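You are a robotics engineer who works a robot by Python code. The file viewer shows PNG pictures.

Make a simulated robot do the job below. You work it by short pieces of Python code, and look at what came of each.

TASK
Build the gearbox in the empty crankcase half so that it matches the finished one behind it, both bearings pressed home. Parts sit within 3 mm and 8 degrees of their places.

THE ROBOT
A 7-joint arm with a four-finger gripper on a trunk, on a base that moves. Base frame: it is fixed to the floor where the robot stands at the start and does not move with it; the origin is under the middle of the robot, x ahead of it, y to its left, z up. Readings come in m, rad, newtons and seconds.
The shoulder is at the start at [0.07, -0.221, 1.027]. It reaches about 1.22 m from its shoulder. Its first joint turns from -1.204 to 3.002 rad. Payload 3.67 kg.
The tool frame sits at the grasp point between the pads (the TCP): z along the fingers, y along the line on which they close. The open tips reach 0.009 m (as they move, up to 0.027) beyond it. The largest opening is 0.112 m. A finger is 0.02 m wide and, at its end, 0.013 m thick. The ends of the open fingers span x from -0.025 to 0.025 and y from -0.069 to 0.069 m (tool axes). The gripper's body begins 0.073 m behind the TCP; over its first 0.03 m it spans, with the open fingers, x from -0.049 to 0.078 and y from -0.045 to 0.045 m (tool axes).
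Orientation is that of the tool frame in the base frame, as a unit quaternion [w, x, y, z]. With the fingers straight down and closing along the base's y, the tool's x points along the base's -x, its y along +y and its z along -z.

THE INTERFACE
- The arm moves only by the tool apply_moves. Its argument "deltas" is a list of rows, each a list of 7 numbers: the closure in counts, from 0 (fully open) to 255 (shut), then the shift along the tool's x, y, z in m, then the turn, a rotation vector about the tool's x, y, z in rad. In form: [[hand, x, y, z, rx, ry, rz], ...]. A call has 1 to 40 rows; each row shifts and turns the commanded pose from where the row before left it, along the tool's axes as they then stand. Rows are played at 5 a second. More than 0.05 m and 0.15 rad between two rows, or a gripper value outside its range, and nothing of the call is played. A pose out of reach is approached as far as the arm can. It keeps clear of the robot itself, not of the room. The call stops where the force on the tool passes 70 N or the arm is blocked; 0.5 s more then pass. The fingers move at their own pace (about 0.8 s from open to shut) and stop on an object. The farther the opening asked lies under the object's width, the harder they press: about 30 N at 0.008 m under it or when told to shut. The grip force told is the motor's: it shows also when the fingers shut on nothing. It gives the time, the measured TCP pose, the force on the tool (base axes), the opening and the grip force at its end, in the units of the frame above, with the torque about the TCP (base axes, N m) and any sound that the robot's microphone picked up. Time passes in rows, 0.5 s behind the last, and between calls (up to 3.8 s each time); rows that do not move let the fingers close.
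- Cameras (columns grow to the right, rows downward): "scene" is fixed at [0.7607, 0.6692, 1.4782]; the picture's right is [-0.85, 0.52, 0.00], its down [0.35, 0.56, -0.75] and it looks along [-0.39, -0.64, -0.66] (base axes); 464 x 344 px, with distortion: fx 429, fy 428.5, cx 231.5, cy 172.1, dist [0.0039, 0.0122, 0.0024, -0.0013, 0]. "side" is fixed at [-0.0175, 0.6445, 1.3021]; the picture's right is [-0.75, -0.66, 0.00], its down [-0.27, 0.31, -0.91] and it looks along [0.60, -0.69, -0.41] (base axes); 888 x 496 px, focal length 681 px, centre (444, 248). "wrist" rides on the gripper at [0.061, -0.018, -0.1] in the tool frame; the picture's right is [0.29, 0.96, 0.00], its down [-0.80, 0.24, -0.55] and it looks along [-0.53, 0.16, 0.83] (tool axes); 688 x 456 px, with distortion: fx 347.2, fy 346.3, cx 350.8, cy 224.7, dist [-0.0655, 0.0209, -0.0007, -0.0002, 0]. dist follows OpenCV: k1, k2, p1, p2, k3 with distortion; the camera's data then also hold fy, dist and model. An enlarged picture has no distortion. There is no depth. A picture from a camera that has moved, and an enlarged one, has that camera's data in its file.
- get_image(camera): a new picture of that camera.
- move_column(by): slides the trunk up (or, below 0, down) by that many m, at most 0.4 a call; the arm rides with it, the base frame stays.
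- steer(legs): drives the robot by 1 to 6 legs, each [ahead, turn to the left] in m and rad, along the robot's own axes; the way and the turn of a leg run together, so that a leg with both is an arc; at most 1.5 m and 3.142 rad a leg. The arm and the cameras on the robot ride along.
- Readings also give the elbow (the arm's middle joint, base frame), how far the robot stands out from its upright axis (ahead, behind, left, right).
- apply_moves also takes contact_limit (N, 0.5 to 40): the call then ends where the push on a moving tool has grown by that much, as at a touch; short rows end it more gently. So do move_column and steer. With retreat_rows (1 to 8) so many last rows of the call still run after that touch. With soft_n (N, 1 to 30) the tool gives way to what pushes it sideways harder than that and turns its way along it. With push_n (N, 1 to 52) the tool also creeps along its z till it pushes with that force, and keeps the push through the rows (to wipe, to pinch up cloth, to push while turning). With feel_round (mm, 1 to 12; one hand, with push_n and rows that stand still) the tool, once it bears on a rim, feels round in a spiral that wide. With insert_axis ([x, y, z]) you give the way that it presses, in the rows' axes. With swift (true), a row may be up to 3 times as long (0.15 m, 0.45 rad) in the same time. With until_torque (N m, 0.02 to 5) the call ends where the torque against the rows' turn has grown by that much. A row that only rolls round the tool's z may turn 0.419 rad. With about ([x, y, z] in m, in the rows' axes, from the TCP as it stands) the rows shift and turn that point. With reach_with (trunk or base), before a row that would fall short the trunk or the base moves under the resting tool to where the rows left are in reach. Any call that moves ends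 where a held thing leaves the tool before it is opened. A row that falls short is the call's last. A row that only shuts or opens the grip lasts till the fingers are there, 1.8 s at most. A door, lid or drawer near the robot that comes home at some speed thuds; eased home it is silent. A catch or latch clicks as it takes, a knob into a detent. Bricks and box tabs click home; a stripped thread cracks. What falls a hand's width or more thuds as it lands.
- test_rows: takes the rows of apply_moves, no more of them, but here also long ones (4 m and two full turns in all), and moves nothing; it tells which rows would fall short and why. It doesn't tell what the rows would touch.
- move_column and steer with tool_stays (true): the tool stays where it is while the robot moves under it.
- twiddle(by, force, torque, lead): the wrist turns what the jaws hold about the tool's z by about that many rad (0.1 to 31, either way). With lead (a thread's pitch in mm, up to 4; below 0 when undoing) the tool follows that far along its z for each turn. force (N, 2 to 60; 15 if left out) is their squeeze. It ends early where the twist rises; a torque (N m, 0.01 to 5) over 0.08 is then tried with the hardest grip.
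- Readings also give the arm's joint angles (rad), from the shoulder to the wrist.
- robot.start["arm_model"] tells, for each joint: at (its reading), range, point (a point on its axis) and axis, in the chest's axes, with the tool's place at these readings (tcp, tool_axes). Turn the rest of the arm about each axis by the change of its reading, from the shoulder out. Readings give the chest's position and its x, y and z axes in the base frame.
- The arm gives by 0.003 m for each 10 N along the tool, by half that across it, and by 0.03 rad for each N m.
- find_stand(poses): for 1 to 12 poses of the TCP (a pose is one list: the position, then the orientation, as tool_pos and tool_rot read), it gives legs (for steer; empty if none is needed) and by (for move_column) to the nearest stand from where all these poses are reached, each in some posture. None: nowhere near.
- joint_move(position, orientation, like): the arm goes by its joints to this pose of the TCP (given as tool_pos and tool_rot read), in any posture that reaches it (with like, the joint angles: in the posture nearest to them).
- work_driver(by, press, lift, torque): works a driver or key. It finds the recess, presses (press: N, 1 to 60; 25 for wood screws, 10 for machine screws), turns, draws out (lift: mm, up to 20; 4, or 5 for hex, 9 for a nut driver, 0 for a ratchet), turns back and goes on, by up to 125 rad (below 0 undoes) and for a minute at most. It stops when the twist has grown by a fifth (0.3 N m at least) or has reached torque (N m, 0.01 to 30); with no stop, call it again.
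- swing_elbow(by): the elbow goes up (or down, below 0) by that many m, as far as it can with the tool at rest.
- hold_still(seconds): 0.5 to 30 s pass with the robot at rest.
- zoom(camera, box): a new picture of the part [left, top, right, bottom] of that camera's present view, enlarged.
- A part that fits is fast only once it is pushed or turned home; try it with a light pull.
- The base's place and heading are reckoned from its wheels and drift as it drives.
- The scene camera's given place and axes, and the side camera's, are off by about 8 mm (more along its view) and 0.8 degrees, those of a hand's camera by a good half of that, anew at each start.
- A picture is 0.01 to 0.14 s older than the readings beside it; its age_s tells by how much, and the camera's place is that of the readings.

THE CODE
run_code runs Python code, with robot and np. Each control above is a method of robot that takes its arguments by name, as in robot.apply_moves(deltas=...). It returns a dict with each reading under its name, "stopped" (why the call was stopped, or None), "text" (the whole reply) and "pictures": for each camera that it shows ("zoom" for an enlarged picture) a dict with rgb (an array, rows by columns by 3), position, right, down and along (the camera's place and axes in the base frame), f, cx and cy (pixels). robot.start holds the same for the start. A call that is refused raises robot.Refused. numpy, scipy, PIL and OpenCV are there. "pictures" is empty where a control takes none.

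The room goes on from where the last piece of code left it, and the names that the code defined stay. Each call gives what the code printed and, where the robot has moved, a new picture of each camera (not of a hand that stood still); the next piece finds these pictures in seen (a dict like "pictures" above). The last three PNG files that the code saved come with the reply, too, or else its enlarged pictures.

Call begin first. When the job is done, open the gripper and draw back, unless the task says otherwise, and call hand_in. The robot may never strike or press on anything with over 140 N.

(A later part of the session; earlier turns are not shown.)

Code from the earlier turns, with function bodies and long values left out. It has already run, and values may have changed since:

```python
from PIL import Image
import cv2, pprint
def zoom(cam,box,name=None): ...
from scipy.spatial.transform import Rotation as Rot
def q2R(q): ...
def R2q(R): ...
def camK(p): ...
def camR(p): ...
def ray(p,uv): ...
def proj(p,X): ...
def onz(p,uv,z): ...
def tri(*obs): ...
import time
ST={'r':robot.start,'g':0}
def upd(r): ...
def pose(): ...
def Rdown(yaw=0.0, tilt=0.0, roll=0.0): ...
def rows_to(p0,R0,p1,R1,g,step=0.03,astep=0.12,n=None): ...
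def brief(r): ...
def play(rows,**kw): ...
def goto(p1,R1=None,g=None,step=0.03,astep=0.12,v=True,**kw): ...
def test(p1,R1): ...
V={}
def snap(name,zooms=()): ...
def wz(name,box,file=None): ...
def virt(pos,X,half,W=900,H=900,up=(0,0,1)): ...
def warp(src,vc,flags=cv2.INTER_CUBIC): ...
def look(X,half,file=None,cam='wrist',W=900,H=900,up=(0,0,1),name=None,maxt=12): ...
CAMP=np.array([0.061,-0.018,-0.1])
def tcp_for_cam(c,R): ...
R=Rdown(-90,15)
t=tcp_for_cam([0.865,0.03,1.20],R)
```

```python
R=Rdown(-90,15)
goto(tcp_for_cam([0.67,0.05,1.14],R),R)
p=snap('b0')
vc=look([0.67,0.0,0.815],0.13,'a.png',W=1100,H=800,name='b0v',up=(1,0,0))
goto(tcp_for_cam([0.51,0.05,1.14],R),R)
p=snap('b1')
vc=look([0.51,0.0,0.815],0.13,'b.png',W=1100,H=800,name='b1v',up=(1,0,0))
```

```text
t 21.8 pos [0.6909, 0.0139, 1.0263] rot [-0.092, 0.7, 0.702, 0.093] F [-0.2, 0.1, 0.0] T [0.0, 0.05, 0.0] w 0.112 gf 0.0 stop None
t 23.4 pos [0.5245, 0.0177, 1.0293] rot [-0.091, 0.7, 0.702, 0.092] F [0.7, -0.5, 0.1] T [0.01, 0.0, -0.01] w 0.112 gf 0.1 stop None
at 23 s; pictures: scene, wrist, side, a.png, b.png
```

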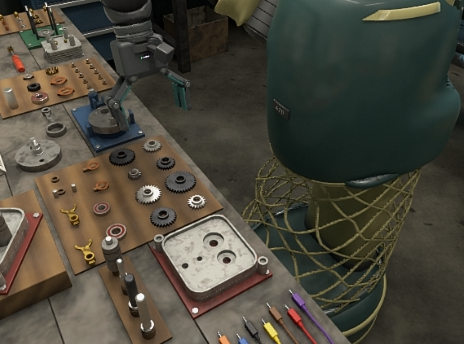

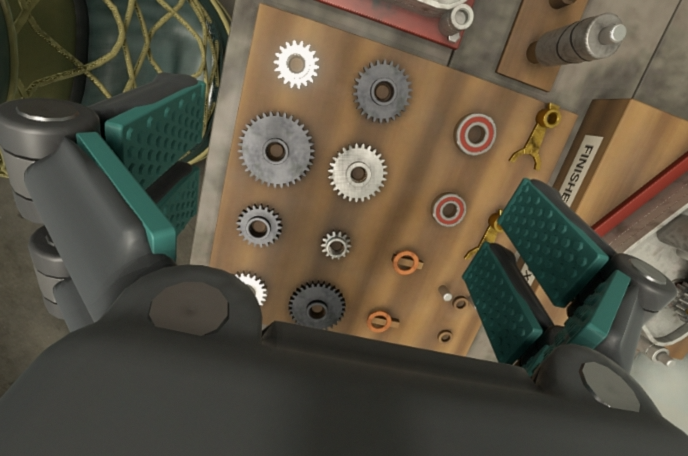

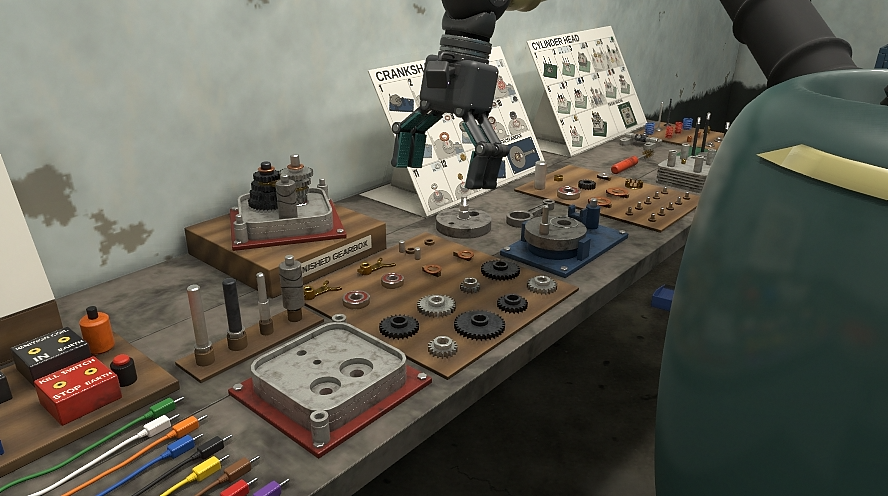

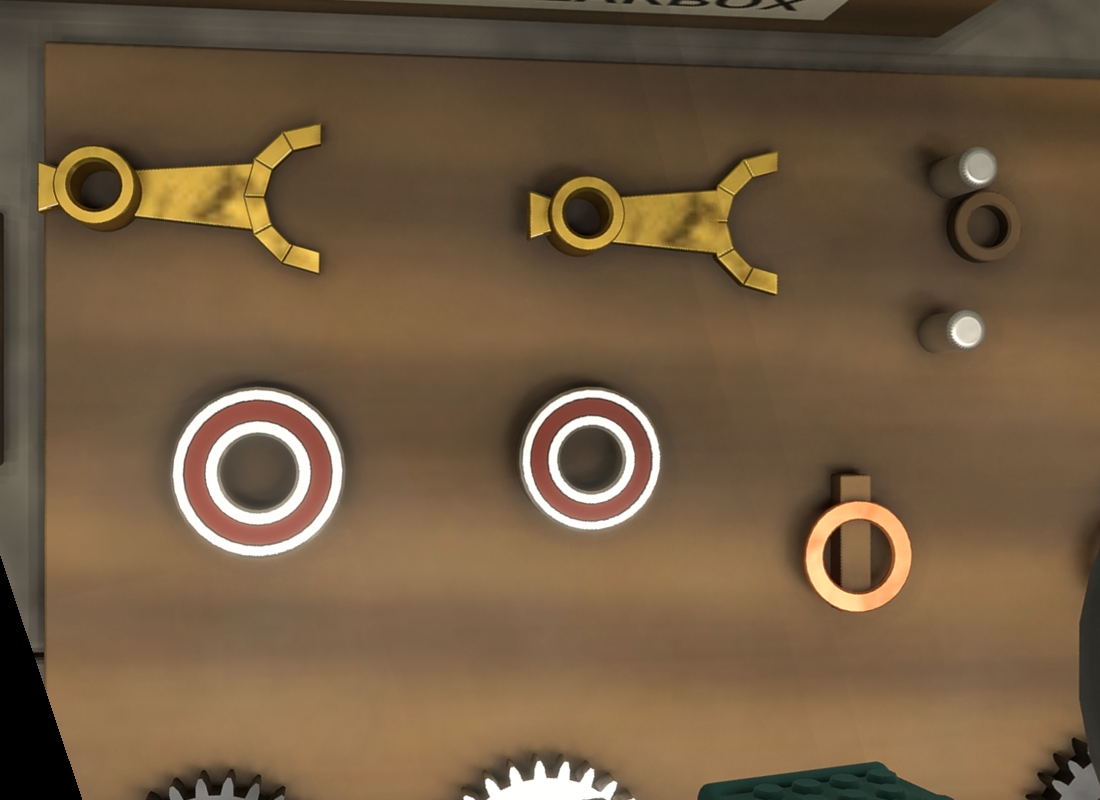

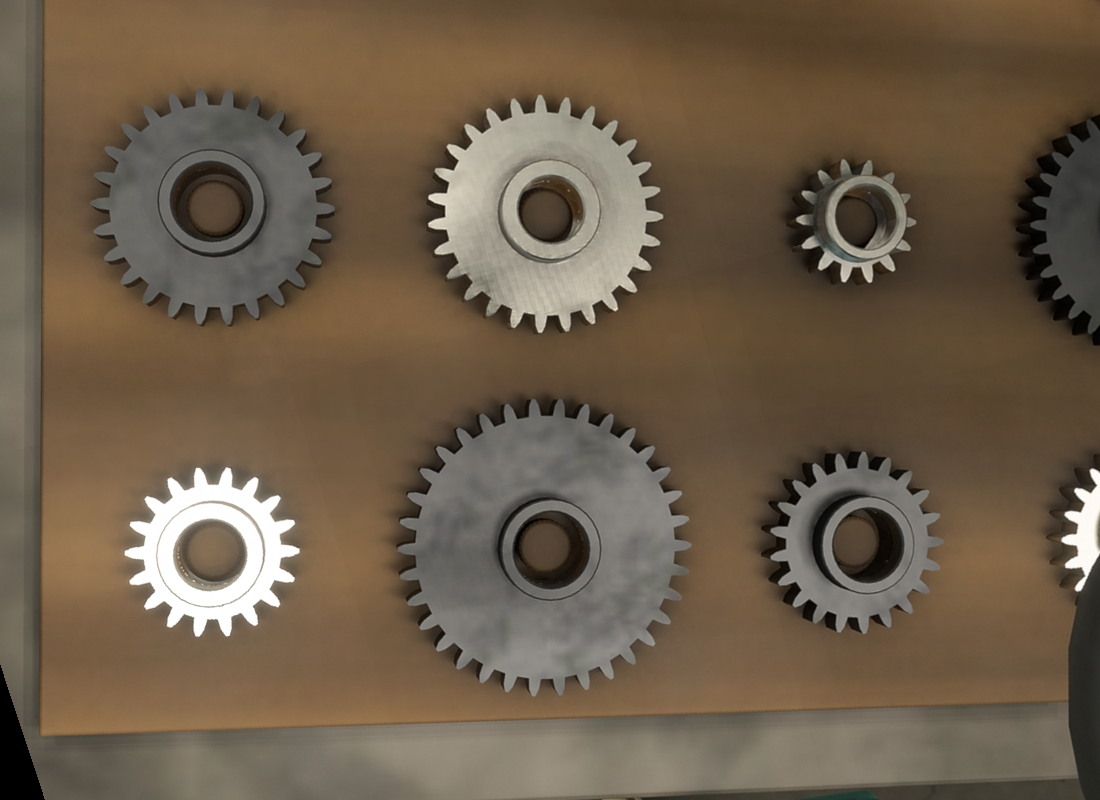

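```python
for k,p in V.items():
    if 'src' in p or 'tp' not in p or k.endswith('z'): continue
    print(k, p['tR'].T@(p['position']-p['tp']), (p['tR'].T@camR(p)).T.ravel())
def calview(name,cam,yaw,tilt,X,half=0.12,up=(1,0,0),W=1200,H=1200,file=None):
    R=Rdown(yaw,tilt)
    goto(tcp_for_cam(cam,R),R,v=False)
    robot_still=upd(robot.apply_moves(deltas=[[ST['g'],0,0,0,0,0,0]]*3))
    snap(name)
    return look(X,half,file,W=W,H=H,name=name+'v',up=up)
calview('b2',[0.60,-0.06,1.12],-90,15,[0.60,-0.09,0.815],file='a.png')
calview('b3',[0.56,0.0,1.10],0,10,[0.60,0.0,0.815],file='b.png')
brief(ST['r']);print(ST['r']['joint angles'])
```

```text
c0 [ 0.0611 -0.0183 -0.0982] [ 0.2877  0.9577 -0.0024 -0.7979  0.2383 -0.5537 -0.5297  0.1612  0.8327]
c1 [ 0.0603 -0.0186 -0.0987] [ 0.2887  0.9574 -0.0007 -0.7968  0.2399 -0.5545 -0.5308  0.1606  0.8322]
f0 [ 0.0599 -0.0189 -0.0985] [ 0.2906  0.9568  0.0007 -0.7971  0.2426 -0.553  -0.5293  0.1601  0.8332]
f1 [ 0.0607 -0.0184 -0.0987] [ 0.2882  0.9576 -0.0005 -0.7977  0.2398 -0.5534 -0.5298  0.1599  0.8329]
f2 [ 0.0618 -0.0177 -0.0997] [ 0.2898  0.9571  0.0007 -0.7953  0.2413 -0.5561 -0.5324  0.1606  0.8311]
f3 [ 0.0611 -0.0179 -0.0982] [ 0.2914  0.9566 -0.0007 -0.7962  0.2422 -0.5545 -0.5302  0.1621  0.8322]
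b0 [ 0.0607 -0.0188 -0.0992] [ 0.2893  0.9572  0.0014 -0.7977  0.2419 -0.5524 -0.5291  0.1587  0.8336]
b1 [ 0.0619 -0.0184 -0.0994] [ 0.2901  0.957   0.0001 -0.7978  0.2419 -0.5523 -0.5285  0.1602  0.8337]
t 29.7 pos [0.6035, 0.0174, 0.994] rot [-0.087, 0.001, 0.996, -0.001] F [0.1, 0.2, 0.2] T [-0.01, 0.03, -0.02] w 0.112 gf 0.1 stop None
[1.997, 0.508, 1.433, 1.887, 2.115, 1.571, -1.798]
at 30 s; pictures: scene, wrist, side, a.png, b.png
```

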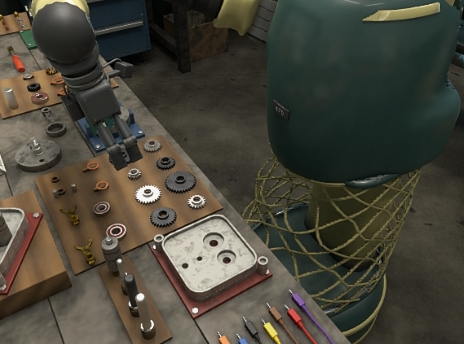

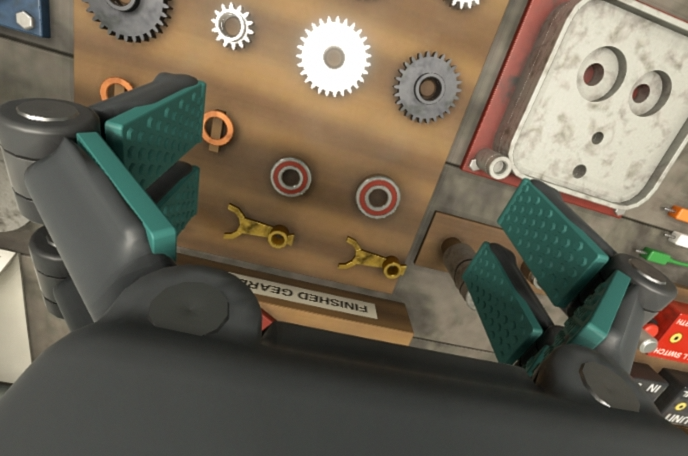

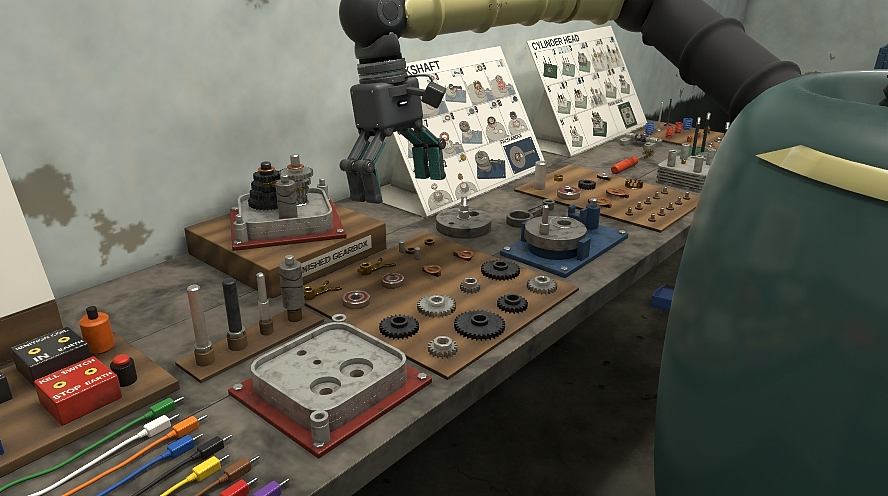

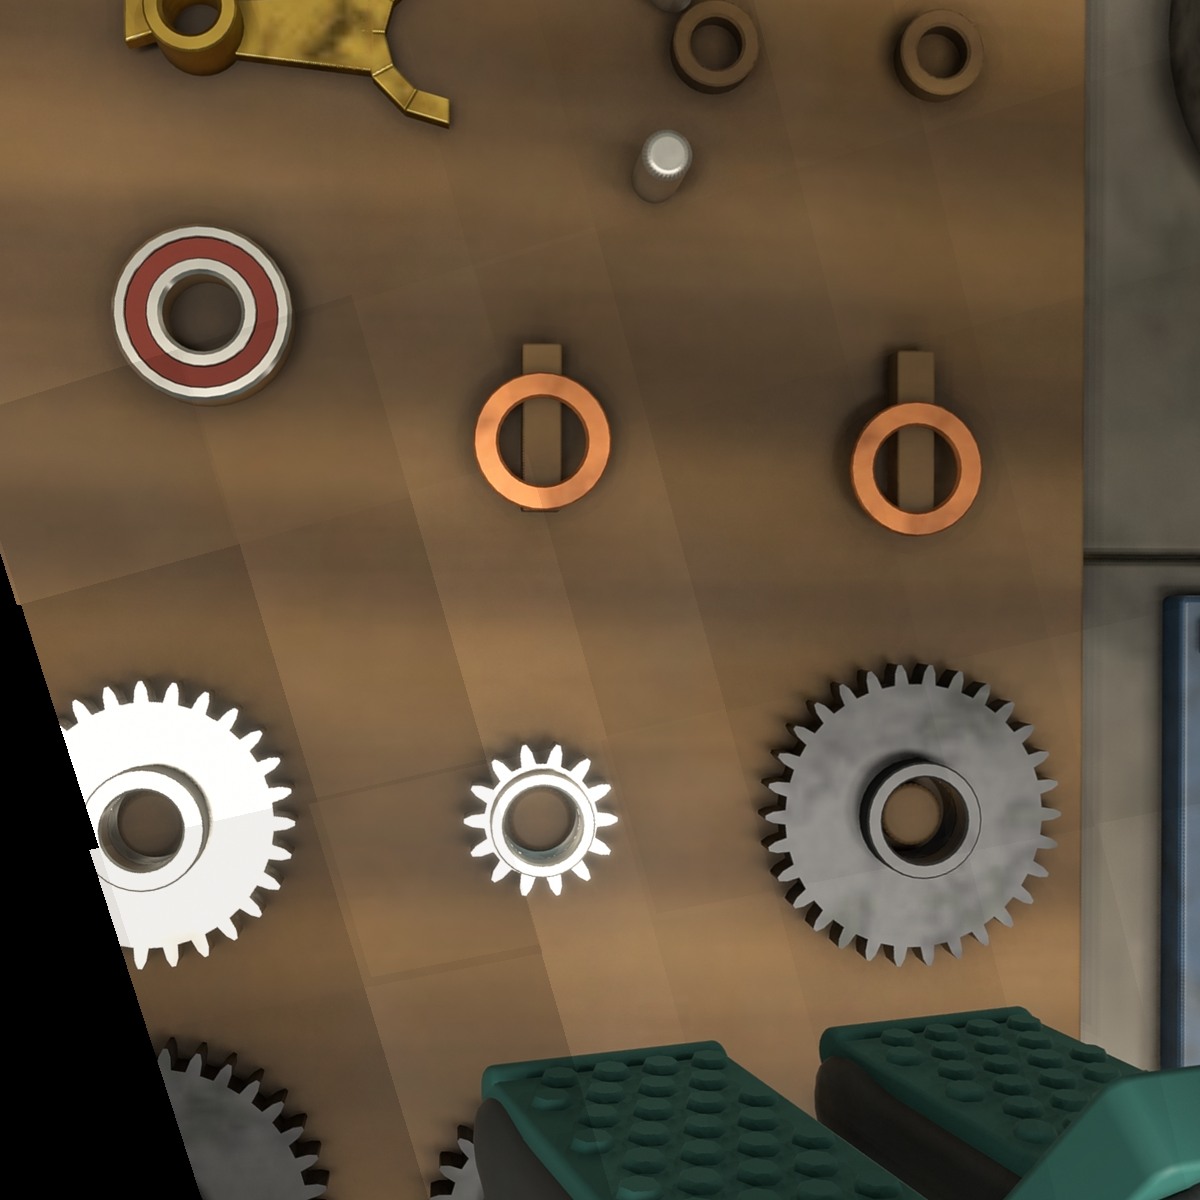

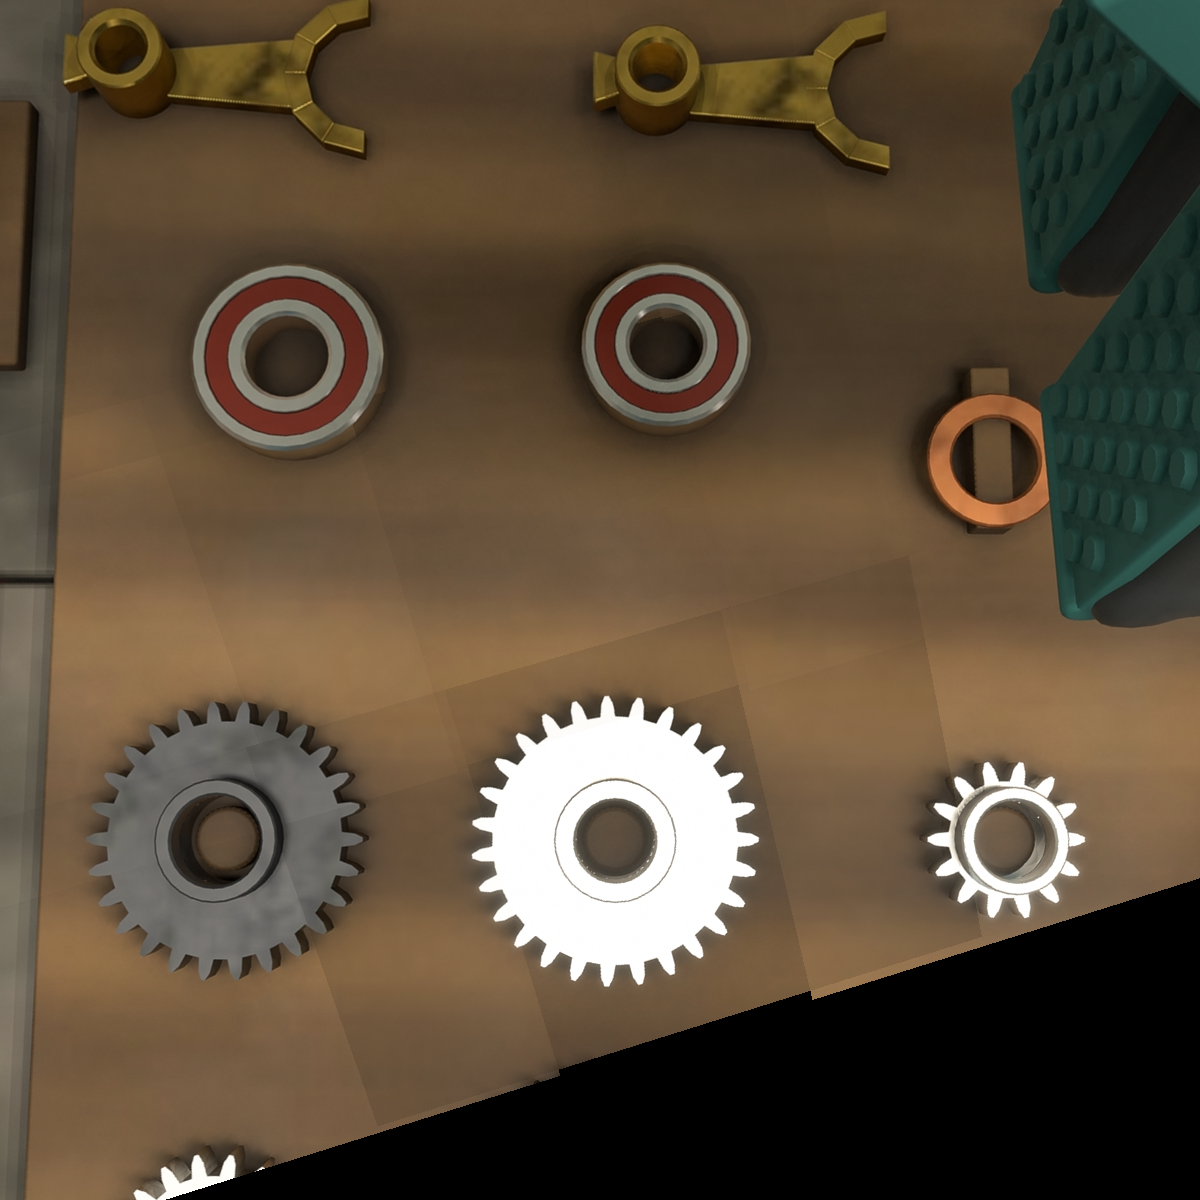

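```python
calview('b4',[0.60,-0.10,1.06],45,0,[0.655,-0.02,0.815],half=0.12,W=1200,H=800)
calview('b5',[0.66,0.10,1.05],-90,0,[0.655,-0.02,0.815],half=0.13,W=1200,H=800)
calview('b6',[0.73,0.03,1.08],-170,5,[0.655,-0.02,0.815],half=0.13,W=1200,H=800,file='a.png')
calview('b7',[0.70,-0.10,1.06],-235,0,[0.655,-0.02,0.815],half=0.13,W=1200,H=800,file='b.png')
brief(ST['r']);print(ST['r']['joint angles'])
```

```text
t 43.9 pos [0.6498, -0.0618, 0.9605] rot [0.003, 0.887, -0.462, 0.0] F [0.2, -0.8, -0.5] T [0.02, -0.01, 0.02] w 0.112 gf 0.1 stop None
[2.416, 0.466, 0.841, 1.953, 2.222, 1.134, 2.012]
at 44 s; pictures: scene, wrist, side, a.png, b.png
```

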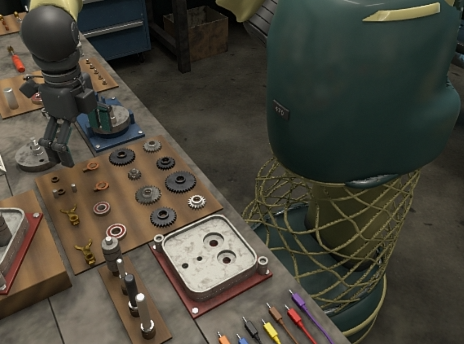

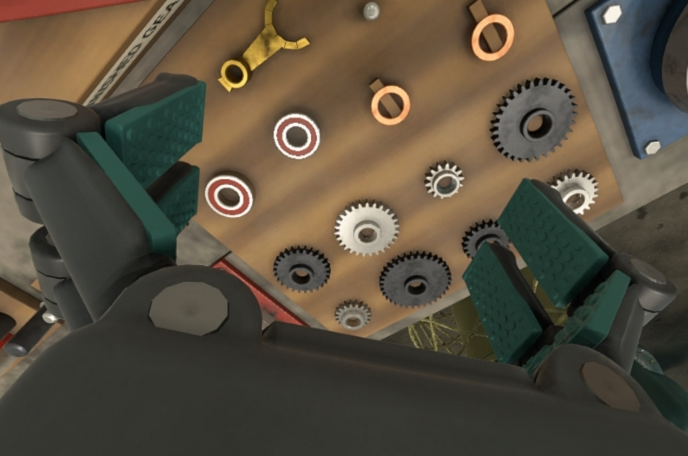

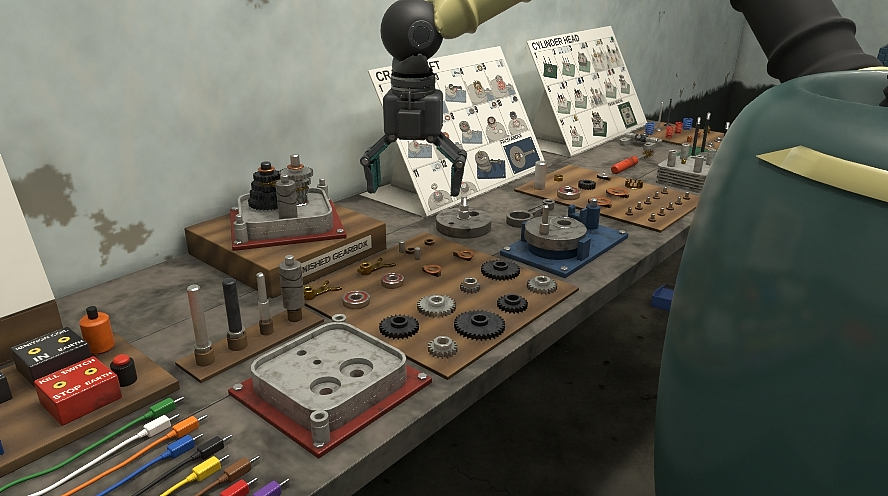

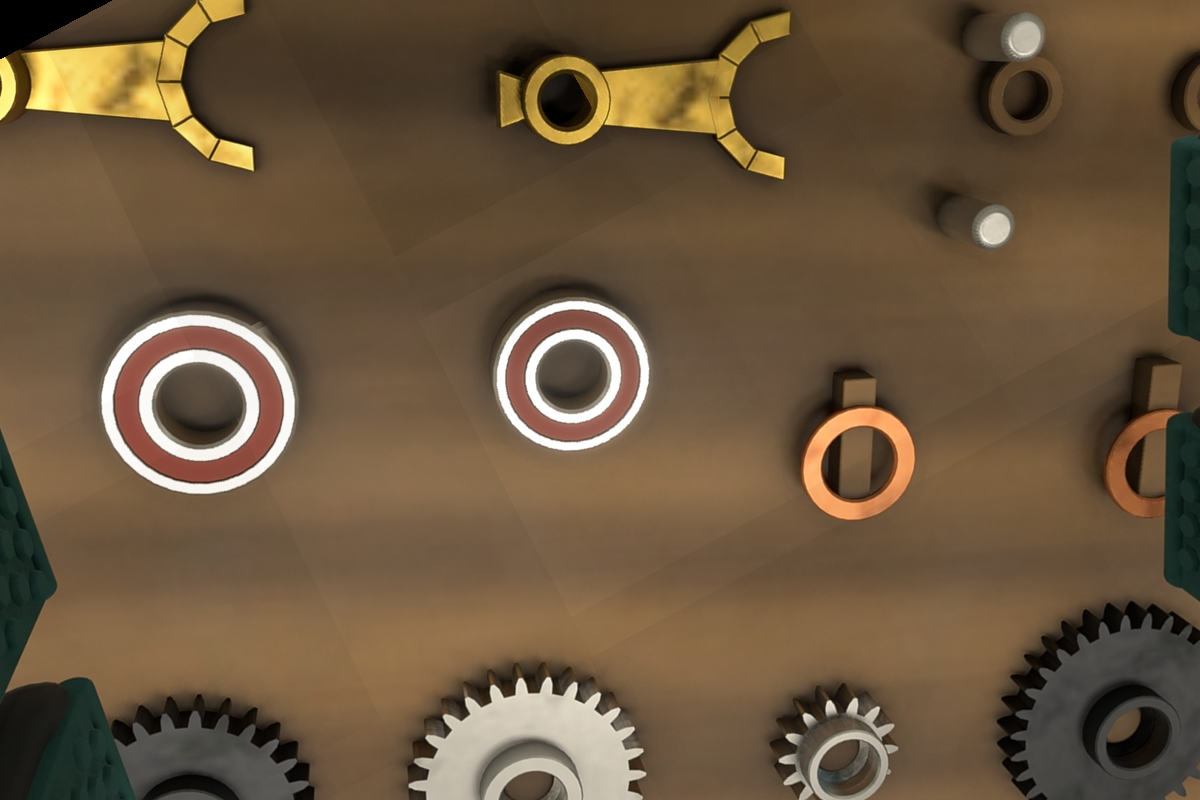

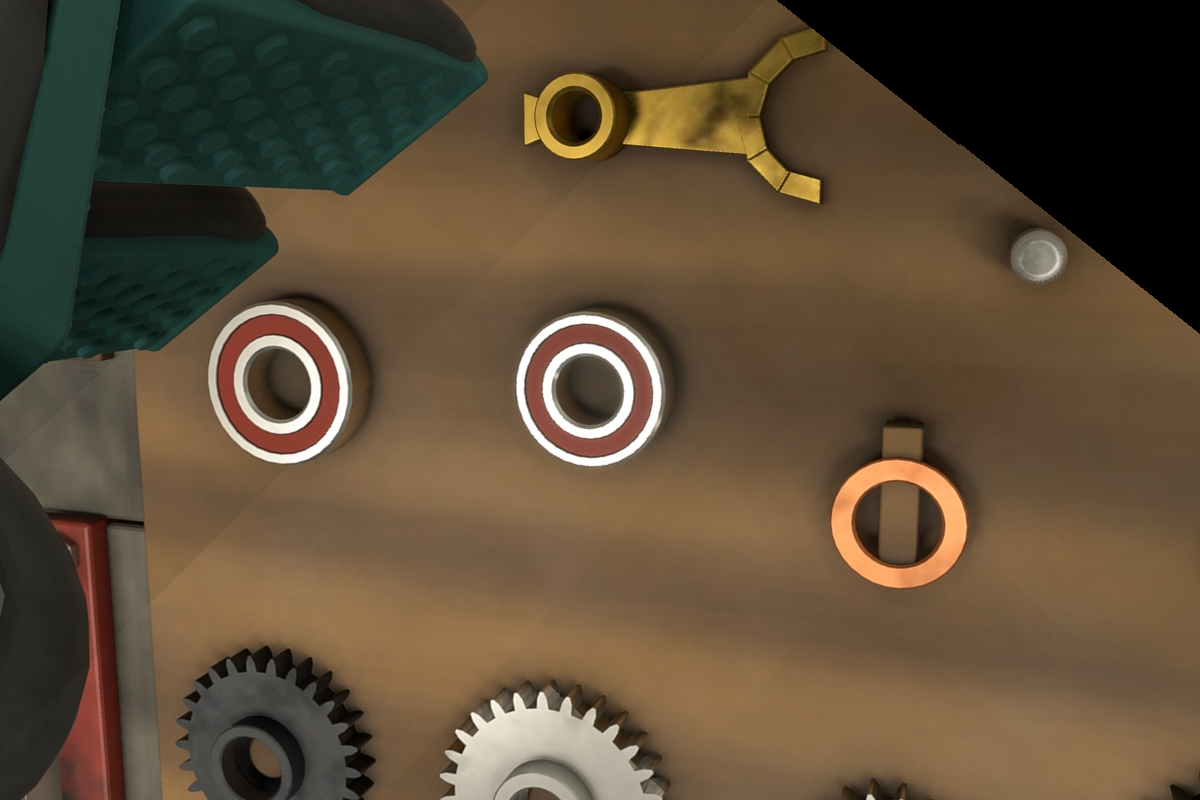

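```python
from scipy.optimize import least_squares
from scipy import ndimage as ndi
def rays(p,uv):
    uv=np.asarray(uv,float).reshape(-1,2)
    d=p.get('dist',None)
    n=cv2.undistortPoints(uv[:,None,:],camK(p),np.zeros(5) if d is None else np.array(d,float))[:,0,:]
    v=np.c_[n,np.ones(len(n))]@camR(p).T
    return v/np.linalg.norm(v,axis=1)[:,None]
def hit(p,uv,z):
    v=rays(p,uv);o=np.array(p['position'],float)
    return o+v*((z-o[2])/v[:,2])[:,None]
def fitc(P):
    A=np.c_[2*P[:,:2],np.ones(len(P))];s=np.linalg.lstsq(A,(P[:,:2]**2).sum(1),rcond=None)[0]
    c=s[:2];r=np.sqrt(s[2]+c@c);return c,r,np.linalg.norm(P[:,:2]-c,axis=1)-r
def blobs(p,kind):
    im=p['rgb'].astype(float);R_,G,B=im[...,0],im[...,1],im[...,2]
    if kind=='red': m=(R_>1.6*G)&(R_>50)&(G<1.35*B+3)
    else: m=(R_>1.35*G)&(R_>135)&(G>1.35*B)&(R_-G>45)
    m=ndi.binary_opening(m,iterations=1)
    cs,h=cv2.findContours(m.astype(np.uint8),cv2.RETR_CCOMP,cv2.CHAIN_APPROX_NONE)
    out=[]
    for i,c in enumerate(cs):
        if h[0,i,3]<0 and h[0,i,2]>=0 and len(c)>150:
            kids=[cs[j] for j in range(len(cs)) if h[0,j,3]==i]
            k=max(kids,key=len)
            if len(k)>80: out.append((c[:,0,:].astype(float),k[:,0,:].astype(float)))
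    return out
OBS=[]
for k in ['b0v','b2v','b3v','b4v','b5v','b6v','b7v']:
    p=V[k]
    for kind in ('red','cu'):
        for o,i in blobs(p,kind):
            c,r,e=fitc(hit(p,o,0.82));c2,r2,e2=fitc(hit(p,i,0.82))
            print(k,kind,c,round(r,4),round(e.std()*1e3,2),c2,round(r2,4),round(e2.std()*1e3,2))
            if e.std()<3e-4 and e2.std()<3e-4:
                idn=('Bb' if c[1]>0.04 else 'Bs') if kind=='red' else ('W1' if c[1]>-0.11 else 'W2')
                OBS.append((k,idn,o,i))
```

```text
b0v red [0.6539 0.0673] 0.0158 0.11 [0.6534 0.0672] 0.0124 0.09
b0v red [ 0.6564 -0.009 ] 0.0138 0.11 [ 0.6558 -0.0092] 0.0108 0.08
b2v red [ 0.6551 -0.0129] 0.0142 0.07 [ 0.6551 -0.0129] 0.0105 0.06
b2v cu [ 0.6263 -0.1535] 0.0131 0.07 [ 0.6264 -0.1536] 0.0092 0.06
b2v cu [ 0.6312 -0.0782] 0.0132 0.09 [ 0.6312 -0.0783] 0.0092 0.06
b3v red [0.6489 0.063 ] 0.0163 0.09 [0.6489 0.063 ] 0.0119 0.08
b3v cu [ 0.6274 -0.0779] 0.0126 0.82 [ 0.6276 -0.0788] 0.0092 0.06
b4v red [0.5977 0.1136] 0.0073 2.4 [0.5983 0.1163] 0.0027 1.27
b4v red [0.649  0.0582] 0.0162 0.1 [0.649  0.0582] 0.0119 0.11
b4v red [ 0.6514 -0.018 ] 0.0141 0.08 [ 0.6514 -0.018 ] 0.0105 0.07
b4v cu [ 0.6272 -0.0831] 0.0129 0.52 [ 0.6277 -0.0832] 0.0091 0.09
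b5v red [ 0.6568 -0.007 ] 0.0141 0.08 [ 0.6567 -0.007 ] 0.0105 0.09
b5v red [0.6543 0.0688] 0.0161 0.11 [0.6543 0.0688] 0.0118 0.07
b5v cu [ 0.6331 -0.0715] 0.013 0.09 [ 0.6331 -0.0716] 0.0092 0.09
b6v red [0.6591 0.0628] 0.0159 0.09 [0.6597 0.0626] 0.0122 0.07
b6v cu [ 0.6382 -0.0784] 0.0131 0.21 [ 0.6384 -0.0782] 0.0091 0.18
b7v red [0.5797 0.1301] 0.0299 8.94 [0.6087 0.1157] 0.0043 1.96
b7v red [ 0.6576 -0.0188] 0.0138 0.12 [ 0.6577 -0.019 ] 0.0108 0.08
b7v red [0.6553 0.0572] 0.0161 0.11 [0.6552 0.0572] 0.012 0.12
b7v cu [ 0.6341 -0.0841] 0.0131 0.13 [ 0.6342 -0.0843] 0.0091 0.17
at 44 s; pictures: none, as the robot has not moved
```

```python
def srcpose(p):
    s=p.get('src',p); return np.array(s['position'],float),camR(s)
DO=[]
for k,idn,o,i in OBS:
    p=V[k]
    c=(fitc(hit(p,o,0.82))[0]+fitc(hit(p,i,0.82))[0])/2
    c0,Rc=srcpose(p)
    d=Rc.T@(np.r_[c,0.82]-c0); DO.append((k,idn,d/d[2]))
# nominal mount
Ms=[(p['tR'].T@(srcpose(p)[0]-p['tp']),p['tR'].T@srcpose(p)[1]) for k,p in V.items() if 'src' in p and p['cam']=='wrist']
Mt=np.mean([m[0] for m in Ms],0);MR=Rot.from_matrix([m[1] for m in Ms]).mean().as_matrix()
print(Mt,np.std([m[0] for m in Ms],0),MR.T)
ids=['Bb','Bs','W1','W2']
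X0=np.array([[0.653,0.063,0.82],[0.655,-0.013,0.82],[0.632,-0.078,0.82],[0.626,-0.153,0.82]])
def res(x,mode):
    dR=Rot.from_rotvec(x[3:6]).as_matrix();X=x[6:].reshape(-1,3);out=[]
    for k,idn,d in DO:
        p=V[k]
        if mode=='cam': c0,Rc=srcpose(p)
        else: c0,Rc=p['tp']+p['tR']@Mt,p['tR']@MR
        c=c0+Rc@x[:3];R=Rc@dR
        q=R.T@(X[ids.index(idn)]-c); out+=list((q[:2]-d[:2]*q[2])*1e3)
    out+=[(X[3,2]-X[2,2])*1e3]
    return np.array(out)
for mode in('cam','tool'):
    s=least_squares(res,np.r_[np.zeros(6),X0.ravel()],args=(mode,))
    print(mode,s.x[:6],s.x[6:].reshape(-1,3),'rms',np.sqrt(np.mean(s.fun**2)));print(s.fun)
    print('sd',np.sqrt(np.diag(np.linalg.inv(s.jac.T@s.jac)))[:9]*np.sqrt(np.mean(s.fun**2)))
```

```text
[ 0.061  -0.0182 -0.0991] [0.001  0.0007 0.0006] [[ 0.2888  0.9574  0.    ]
 [-0.7974  0.2406 -0.5534]
 [-0.5298  0.1598  0.8329]]
cam [-0.0045  0.0035 -0.0006  0.002   0.0108 -0.001 ] [[ 0.653   0.0646  0.814 ]
 [ 0.6556 -0.0137  0.8134]
 [ 0.6316 -0.0814  0.8125]
 [ 0.6267 -0.1591  0.8125]] rms 0.42812006587019746
[ 0.4319  0.3728  0.0679  0.415   0.0952 -0.5393 -0.     -0.      0.3008 -0.0518  0.6168 -0.6369 -0.4788 -0.0192  0.2124  0.0779 -0.0339 -0.0477
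  0.3609  0.4062  0.0702  0.2517 -0.9174  0.7916 -1.0252  0.4765  0.2624 -0.3625 -0.1437 -0.3721  0.1804 -0.7623  0.    ]
sd [0.0014 0.004  0.0024 0.0099 0.005  0.0028 0.0003 0.0003 0.0026]
tool [-0.0014  0.     -0.002  -0.0105 -0.0018  0.0024] [[ 0.6529  0.0649  0.8132]
 [ 0.6552 -0.0141  0.8122]
 [ 0.6303 -0.0817  0.8128]
 [ 0.6254 -0.1598  0.8128]] rms 0.32814596803303875
[-0.4961 -0.1912 -0.292   0.2215  0.1747  0.1241 -0.     -0.     -0.0141  0.137   0.1725  0.2099 -0.2939  0.0059 -0.3969  0.0675 -0.0485 -0.4589
 -0.4048 -0.0796  0.017  -0.2424  0.6989 -0.7207  0.6416 -0.3958  0.0377  0.2043  0.0749  0.4176  0.129   0.7007  0.    ]
sd [0.0011 0.003  0.0019 0.0074 0.0038 0.0022 0.0002 0.0002 0.0019]
at 44 s; pictures: none, as the robot has not moved
```

```python
print(ST['r']['pictures'].keys())
for i in range(4):
    r=upd(robot.hold_still(seconds=0.5)); p=robot.get_image(camera='wrist')['pictures']['wrist']
    tp,tR=pose()
    print(r['time'],tp,r['tool_rot'],p['position'],tR.T@(p['position']-tp),r['joint angles'])
for i in range(6):
    r=upd(robot.apply_moves(deltas=[[0,0,0,0,0,0,0]])); p=robot.get_image(camera='wrist')['pictures']['wrist']
    tp,tR=pose()
    print(r['time'],tp,r['tool_rot'],p['position'],tR.T@(p['position']-tp),r['joint angles'],[ (k,v['position']) for k,v in r['pictures'].items() if k=='wrist'])
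for i in range(6):
    r=upd(robot.apply_moves(deltas=[[0,0,0,-0.002,0,0,0]])); p=robot.get_image(camera='wrist')['pictures']['wrist']
    tp,tR=pose()
    print(r['time'],tp,r['tool_rot'],p['position'],tR.T@(p['position']-tp),r['joint angles'],[ (k,v['position']) for k,v in r['pictures'].items() if k=='wrist'])
```

```text
dict_keys([])
44.4 [ 0.6498 -0.0618  0.9605] [0.003, 0.887, -0.461, 0.001] [ 0.7001 -0.1001  1.0608] [ 0.0607 -0.0187 -0.1001] [2.416, 0.466, 0.841, 1.953, 2.222, 1.134, 2.012]
44.9 [ 0.6498 -0.0618  0.9605] [0.003, 0.887, -0.461, 0.001] [ 0.7001 -0.1001  1.0608] [ 0.0607 -0.0187 -0.1001] [2.416, 0.466, 0.841, 1.953, 2.222, 1.134, 2.012]
45.4 [ 0.6498 -0.0618  0.9605] [0.003, 0.887, -0.461, 0.001] [ 0.7001 -0.1001  1.0608] [ 0.0607 -0.0187 -0.1001] [2.416, 0.466, 0.841, 1.953, 2.222, 1.134, 2.012]
46.0 [ 0.6498 -0.0618  0.9605] [0.003, 0.887, -0.461, 0.001] [ 0.7001 -0.1001  1.0608] [ 0.0607 -0.0187 -0.1001] [2.416, 0.466, 0.841, 1.953, 2.222, 1.134, 2.012]
46.2 [ 0.6498 -0.0618  0.9605] [0.003, 0.887, -0.461, 0.001] [ 0.7    -0.1001  1.0608] [ 0.0606 -0.0186 -0.1001] [2.416, 0.466, 0.841, 1.953, 2.222, 1.134, 2.012] []
46.5 [ 0.6498 -0.0618  0.9605] [0.003, 0.887, -0.461, 0.001] [ 0.7001 -0.1001  1.0608] [ 0.0607 -0.0187 -0.1001] [2.416, 0.466, 0.841, 1.953, 2.222, 1.134, 2.012] []
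46.8 [ 0.6498 -0.0618  0.9605] [0.003, 0.887, -0.461, 0.001] [ 0.7001 -0.1001  1.0608] [ 0.0607 -0.0187 -0.1001] [2.416, 0.466, 0.841, 1.953, 2.222, 1.134, 2.012] []
47.1 [ 0.6498 -0.0618  0.9605] [0.003, 0.887, -0.461, 0.001] [ 0.7    -0.1001  1.0608] [ 0.0606 -0.0186 -0.1001] [2.416, 0.466, 0.841, 1.953, 2.222, 1.134, 2.012] []
47.4 [ 0.6498 -0.0618  0.9605] [0.003, 0.887, -0.461, 0.001] [ 0.7001 -0.1001  1.0608] [ 0.0607 -0.0187 -0.1001] [2.416, 0.466, 0.841, 1.953, 2.222, 1.134, 2.012] []
47.7 [ 0.6498 -0.0618  0.9605] [0.003, 0.887, -0.461, 0.001] [ 0.7001 -0.1001  1.0608] [ 0.0607 -0.0187 -0.1001] [2.416, 0.466, 0.841, 1.953, 2.222, 1.134, 2.012] []
48.2 [ 0.6503 -0.0621  0.9628] [0.003, 0.887, -0.461, 0.001] [ 0.7018 -0.0995  1.0612] [ 0.0606 -0.0202 -0.0982] [2.417, 0.466, 0.843, 1.95, 2.224, 1.138, 2.011] []
48.7 [ 0.6522 -0.0604  0.9634] [0.003, 0.887, -0.461, 0.001] [ 0.7014 -0.0995  1.0633] [ 0.0607 -0.0174 -0.0997] [2.417, 0.464, 0.845, 1.946, 2.225, 1.141, 2.007] []
49.4 [ 0.6506 -0.0611  0.9665] [0.003, 0.887, -0.461, 0.001] [ 0.7024 -0.0992  1.066 ] [ 0.0614 -0.0201 -0.0993] [2.421, 0.466, 0.845, 1.946, 2.229, 1.145, 2.007] []
49.8 [ 0.6508 -0.0626  0.9683] [0.003, 0.887, -0.461, 0.001] [ 0.7013 -0.1007  1.0678] [ 0.0607 -0.019  -0.0993] [2.423, 0.466, 0.846, 1.944, 2.231, 1.147, 2.005] []
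50.3 [ 0.6496 -0.0613  0.9698] [0.003, 0.887, -0.461, 0.001] [ 0.6997 -0.0995  1.0708] [ 0.0605 -0.0186 -0.1008] [2.424, 0.468, 0.848, 1.944, 2.232, 1.15, 2.005] []
50.8 [ 0.6506 -0.0596  0.9721] [0.003, 0.887, -0.461, 0.001] [ 0.7019 -0.0988  1.0719] [ 0.062  -0.019  -0.0996] [2.424, 0.466, 0.85, 1.941, 2.236, 1.154, 2.004] []
at 51 s; pictures: scene, wrist, side
```

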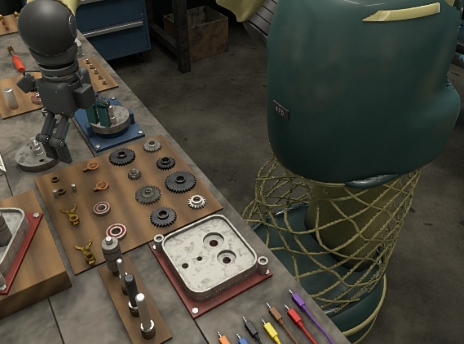

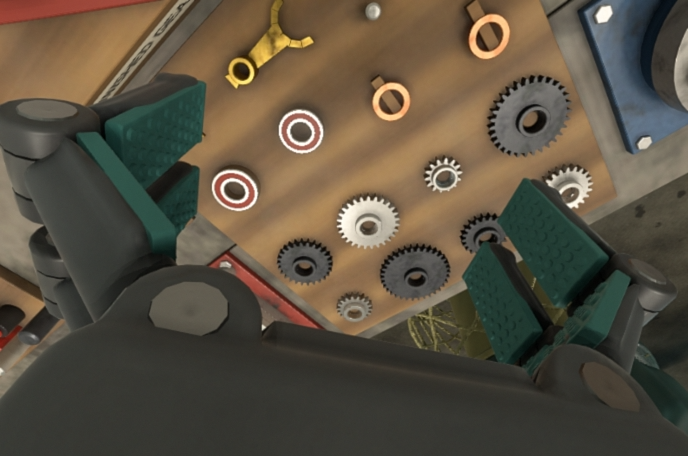

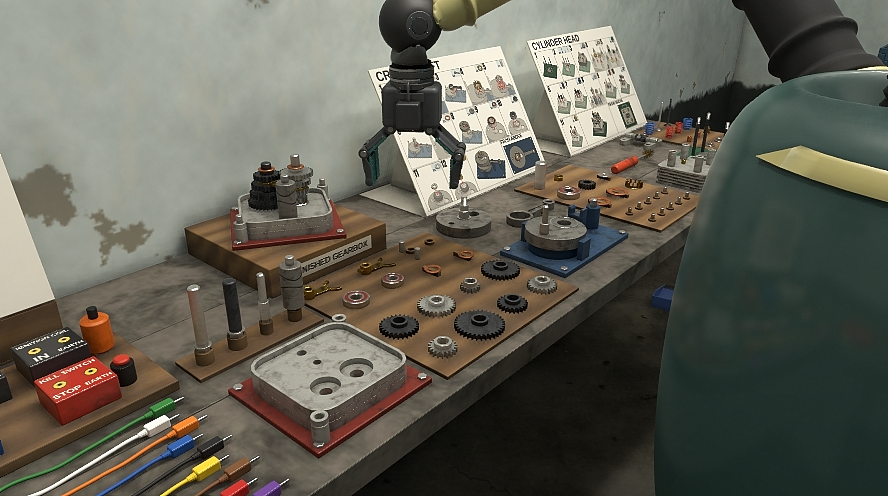

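```python
C={'p':None,'R':None}
C['p'],C['R']=pose()
LOG=[]
def adv(rows):
    for row in rows:
        C['p']=C['p']+C['R']@np.array(row[1:4]);C['R']=C['R']@Rot.from_rotvec(row[4:7]).as_matrix()
def meas():
    tp,tR=pose()
    p=robot.get_image(camera='wrist')['pictures']['wrist']
    R=camR(p)@MR.T
    return tp,np.array(p['position'])-R@Mt,tR,R,p
def play(rows,**kw):
    r=None
    for i in range(0,len(rows),40):
        ch=rows[i:i+40]
        r=upd(robot.apply_moves(deltas=ch,**kw)); ST['g']=ch[-1][0]
        if r['stopped'] or 'push_n' in kw or 'soft_n' in kw:
            C['p'],C['R']=pose(); C['reset']=True
            if r['stopped']: break
        else: adv(ch)
    return r
def goto(p1,R1=None,g=None,step=0.03,astep=0.12,v=True,still=0,**kw):
    p1=np.array(p1,float)
    if R1 is None: R1=C['R']
    if g is None: g=ST['g']
    r=play(rows_to(C['p'],C['R'],p1,R1,g,step,astep)+[[int(g),0,0,0,0,0,0]]*still,**kw)
    if v: brief(r)
    return r
def zoomat(p,X,rad,cam='wrist'):
    h,w=p['rgb'].shape[:2]
    uv=proj(p,X)[0];d=np.linalg.norm(np.array(X)-p['position'])
    hh=max(h/12,rad/d*p['f']*1.15);hw=hh*w/h
    if not(0<uv[0]<w and 0<uv[1]<h): return None
    l=np.clip(uv[0]-hw,0,max(0,w-2*hw));t=np.clip(uv[1]-hh,0,max(0,h-2*hh))
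    return dict(robot.zoom(camera=cam,box=[int(l),int(t),int(min(w,l+2*hw)),int(min(h,t+2*hh))])['pictures']['zoom'])
TX=s.x[6:].reshape(-1,3).copy()
CAL=[]
def calshot(yaw,tilt,roll,dist,off=(0,0),aim=(0.654,0.025,0.813)):
    R=Rdown(yaw,tilt,roll)
    dcam=(R@MR)@np.array([off[0],-0.25+off[1],1.]);dcam/=np.linalg.norm(dcam)
    t=tcp_for_cam(np.array(aim)-dcam*dist,R)
    assert t[2]>0.875,t
    r=goto(t,R,v=False,still=2)
    assert not r['stopped']
    tp,cp,tR,cR,p=meas()
    ob={}
    for idn,X in zip(ids[:3],TX[:3]):
        z=zoomat(p,X,0.028)
        if z is None: continue
        for o,i in blobs(z,'red' if idn[0]=='B' else 'cu'):
            c,r_,e=fitc(hit(z,o,0.813));c2,r2,e2=fitc(hit(z,i,0.813))
            if e.std()<2e-4 and e2.std()<2e-4 and np.linalg.norm(c-X[:2])<0.02:
                d=camR(z).T@(np.r_[(c+c2)/2,0.813]-z['position']); ob[idn]=(d/d[2],r_,r2)
    CAL.append(dict(Cp=C['p'].copy(),CR=C['R'].copy(),tp=tp,cp=cp,tR=tR,cR=cR,ob=ob,q=ST['r']['joint angles']))
    print(yaw,tilt,dist,(tp-C['p'])*1e3,(cp-C['p'])*1e3,Rot.from_matrix(tR@C['R'].T).as_rotvec()*1e3,Rot.from_matrix(cR@C['R'].T).as_rotvec()*1e3,list(ob))
for a in [(-235,0,0,0.40),(-200,0,0,0.5),(-180,0,0,0.35),(-180,0,0,0.25),(-180,0,0,0.185),(-180,20,0,0.3),(-135,0,0,0.25),(-135,0,0,0.45),(-90,0,0,0.45),(-90,0,0,0.3),(-90,0,0,0.21)]:
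    calshot(*a)
```

```text
-235 0 0.4 [-0.207  -0.8846 -2.407 ] [ 2.0221 -1.0792 -3.0429] [ 1.7738 -0.9234 -0.4559] [2.9048 1.2189 0.4534] ['Bb', 'Bs']
-200 0 0.5 [-3.0894 -0.7597 -1.0338] [-1.7601 -1.5548  0.3423] [ 0.3472  1.9691 -0.626 ] [-0.9585  3.0093 -2.3557] ['Bb', 'Bs']
-180 0 0.35 [-1.3078 -1.8462  1.8064] [-1.3816 -0.9672  2.6468] [-6. -4. -0.] [-5.6151 -5.7809 -0.9678] ['Bb', 'Bs', 'W1']
-180 0 0.25 [-0.3484 -0.7758  0.7331] [ 0.2045 -0.0069  0.6623] [-2. -6. -2.] [-5.519  -4.2813 -2.2847] ['Bb']
-180 0 0.185 [ 0.8902 -1.9901  1.7805] [ 2.2583 -1.7855  2.2349] [-4. -4. -0.] [-5.4381 -2.1973 -1.088 ] []
-180 20 0.3 [ 0.2237  0.389  -2.7949] [-0.286   0.1364 -2.8519] [ 0.3474 -4.9146 -1.9704] [-1.6831 -3.4176 -2.6626] ['Bb', 'Bs', 'W1']
-135 0 0.25 [-2.073   0.093  -0.1669] [-0.0533  0.1597 -1.1307] [-0.7654  1.8477 -5.8158] [ 0.382  -1.0008 -5.5496] ['Bb', 'Bs']
-135 0 0.45 [-0.6359  1.6783 -0.7204] [ 1.9845  2.0132 -0.9921] [ 0.     -0.     -7.6665] [ 0.6527 -0.7601 -6.9027] ['Bb', 'Bs', 'W1']
-90 0 0.45 [-1.1835  1.0329 -1.1204] [-0.1646  2.3406  0.3281] [-2.8289 -2.8289 -0.    ] [-3.2154 -3.4798 -2.421 ] ['Bb', 'Bs', 'W1']
-90 0 0.3 [-2.289  -0.3781  1.0197] [-1.2057 -0.7522  1.7698] [-2.8289 -0.     -2.8289] [-1.9485 -2.3555 -2.8231] ['Bb', 'Bs', 'W1']
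-90 0 0.21 [ 0.0077  0.1753 -2.1762] [-0.2894 -0.9397 -2.0591] [-1.4144 -4.2433 -0.    ] [-1.1067 -3.37   -4.1485] ['Bb', 'Bs']
at 69 s; pictures: scene, wrist, side, 248_zoom.png, 249_zoom.png, 250_zoom.png
```

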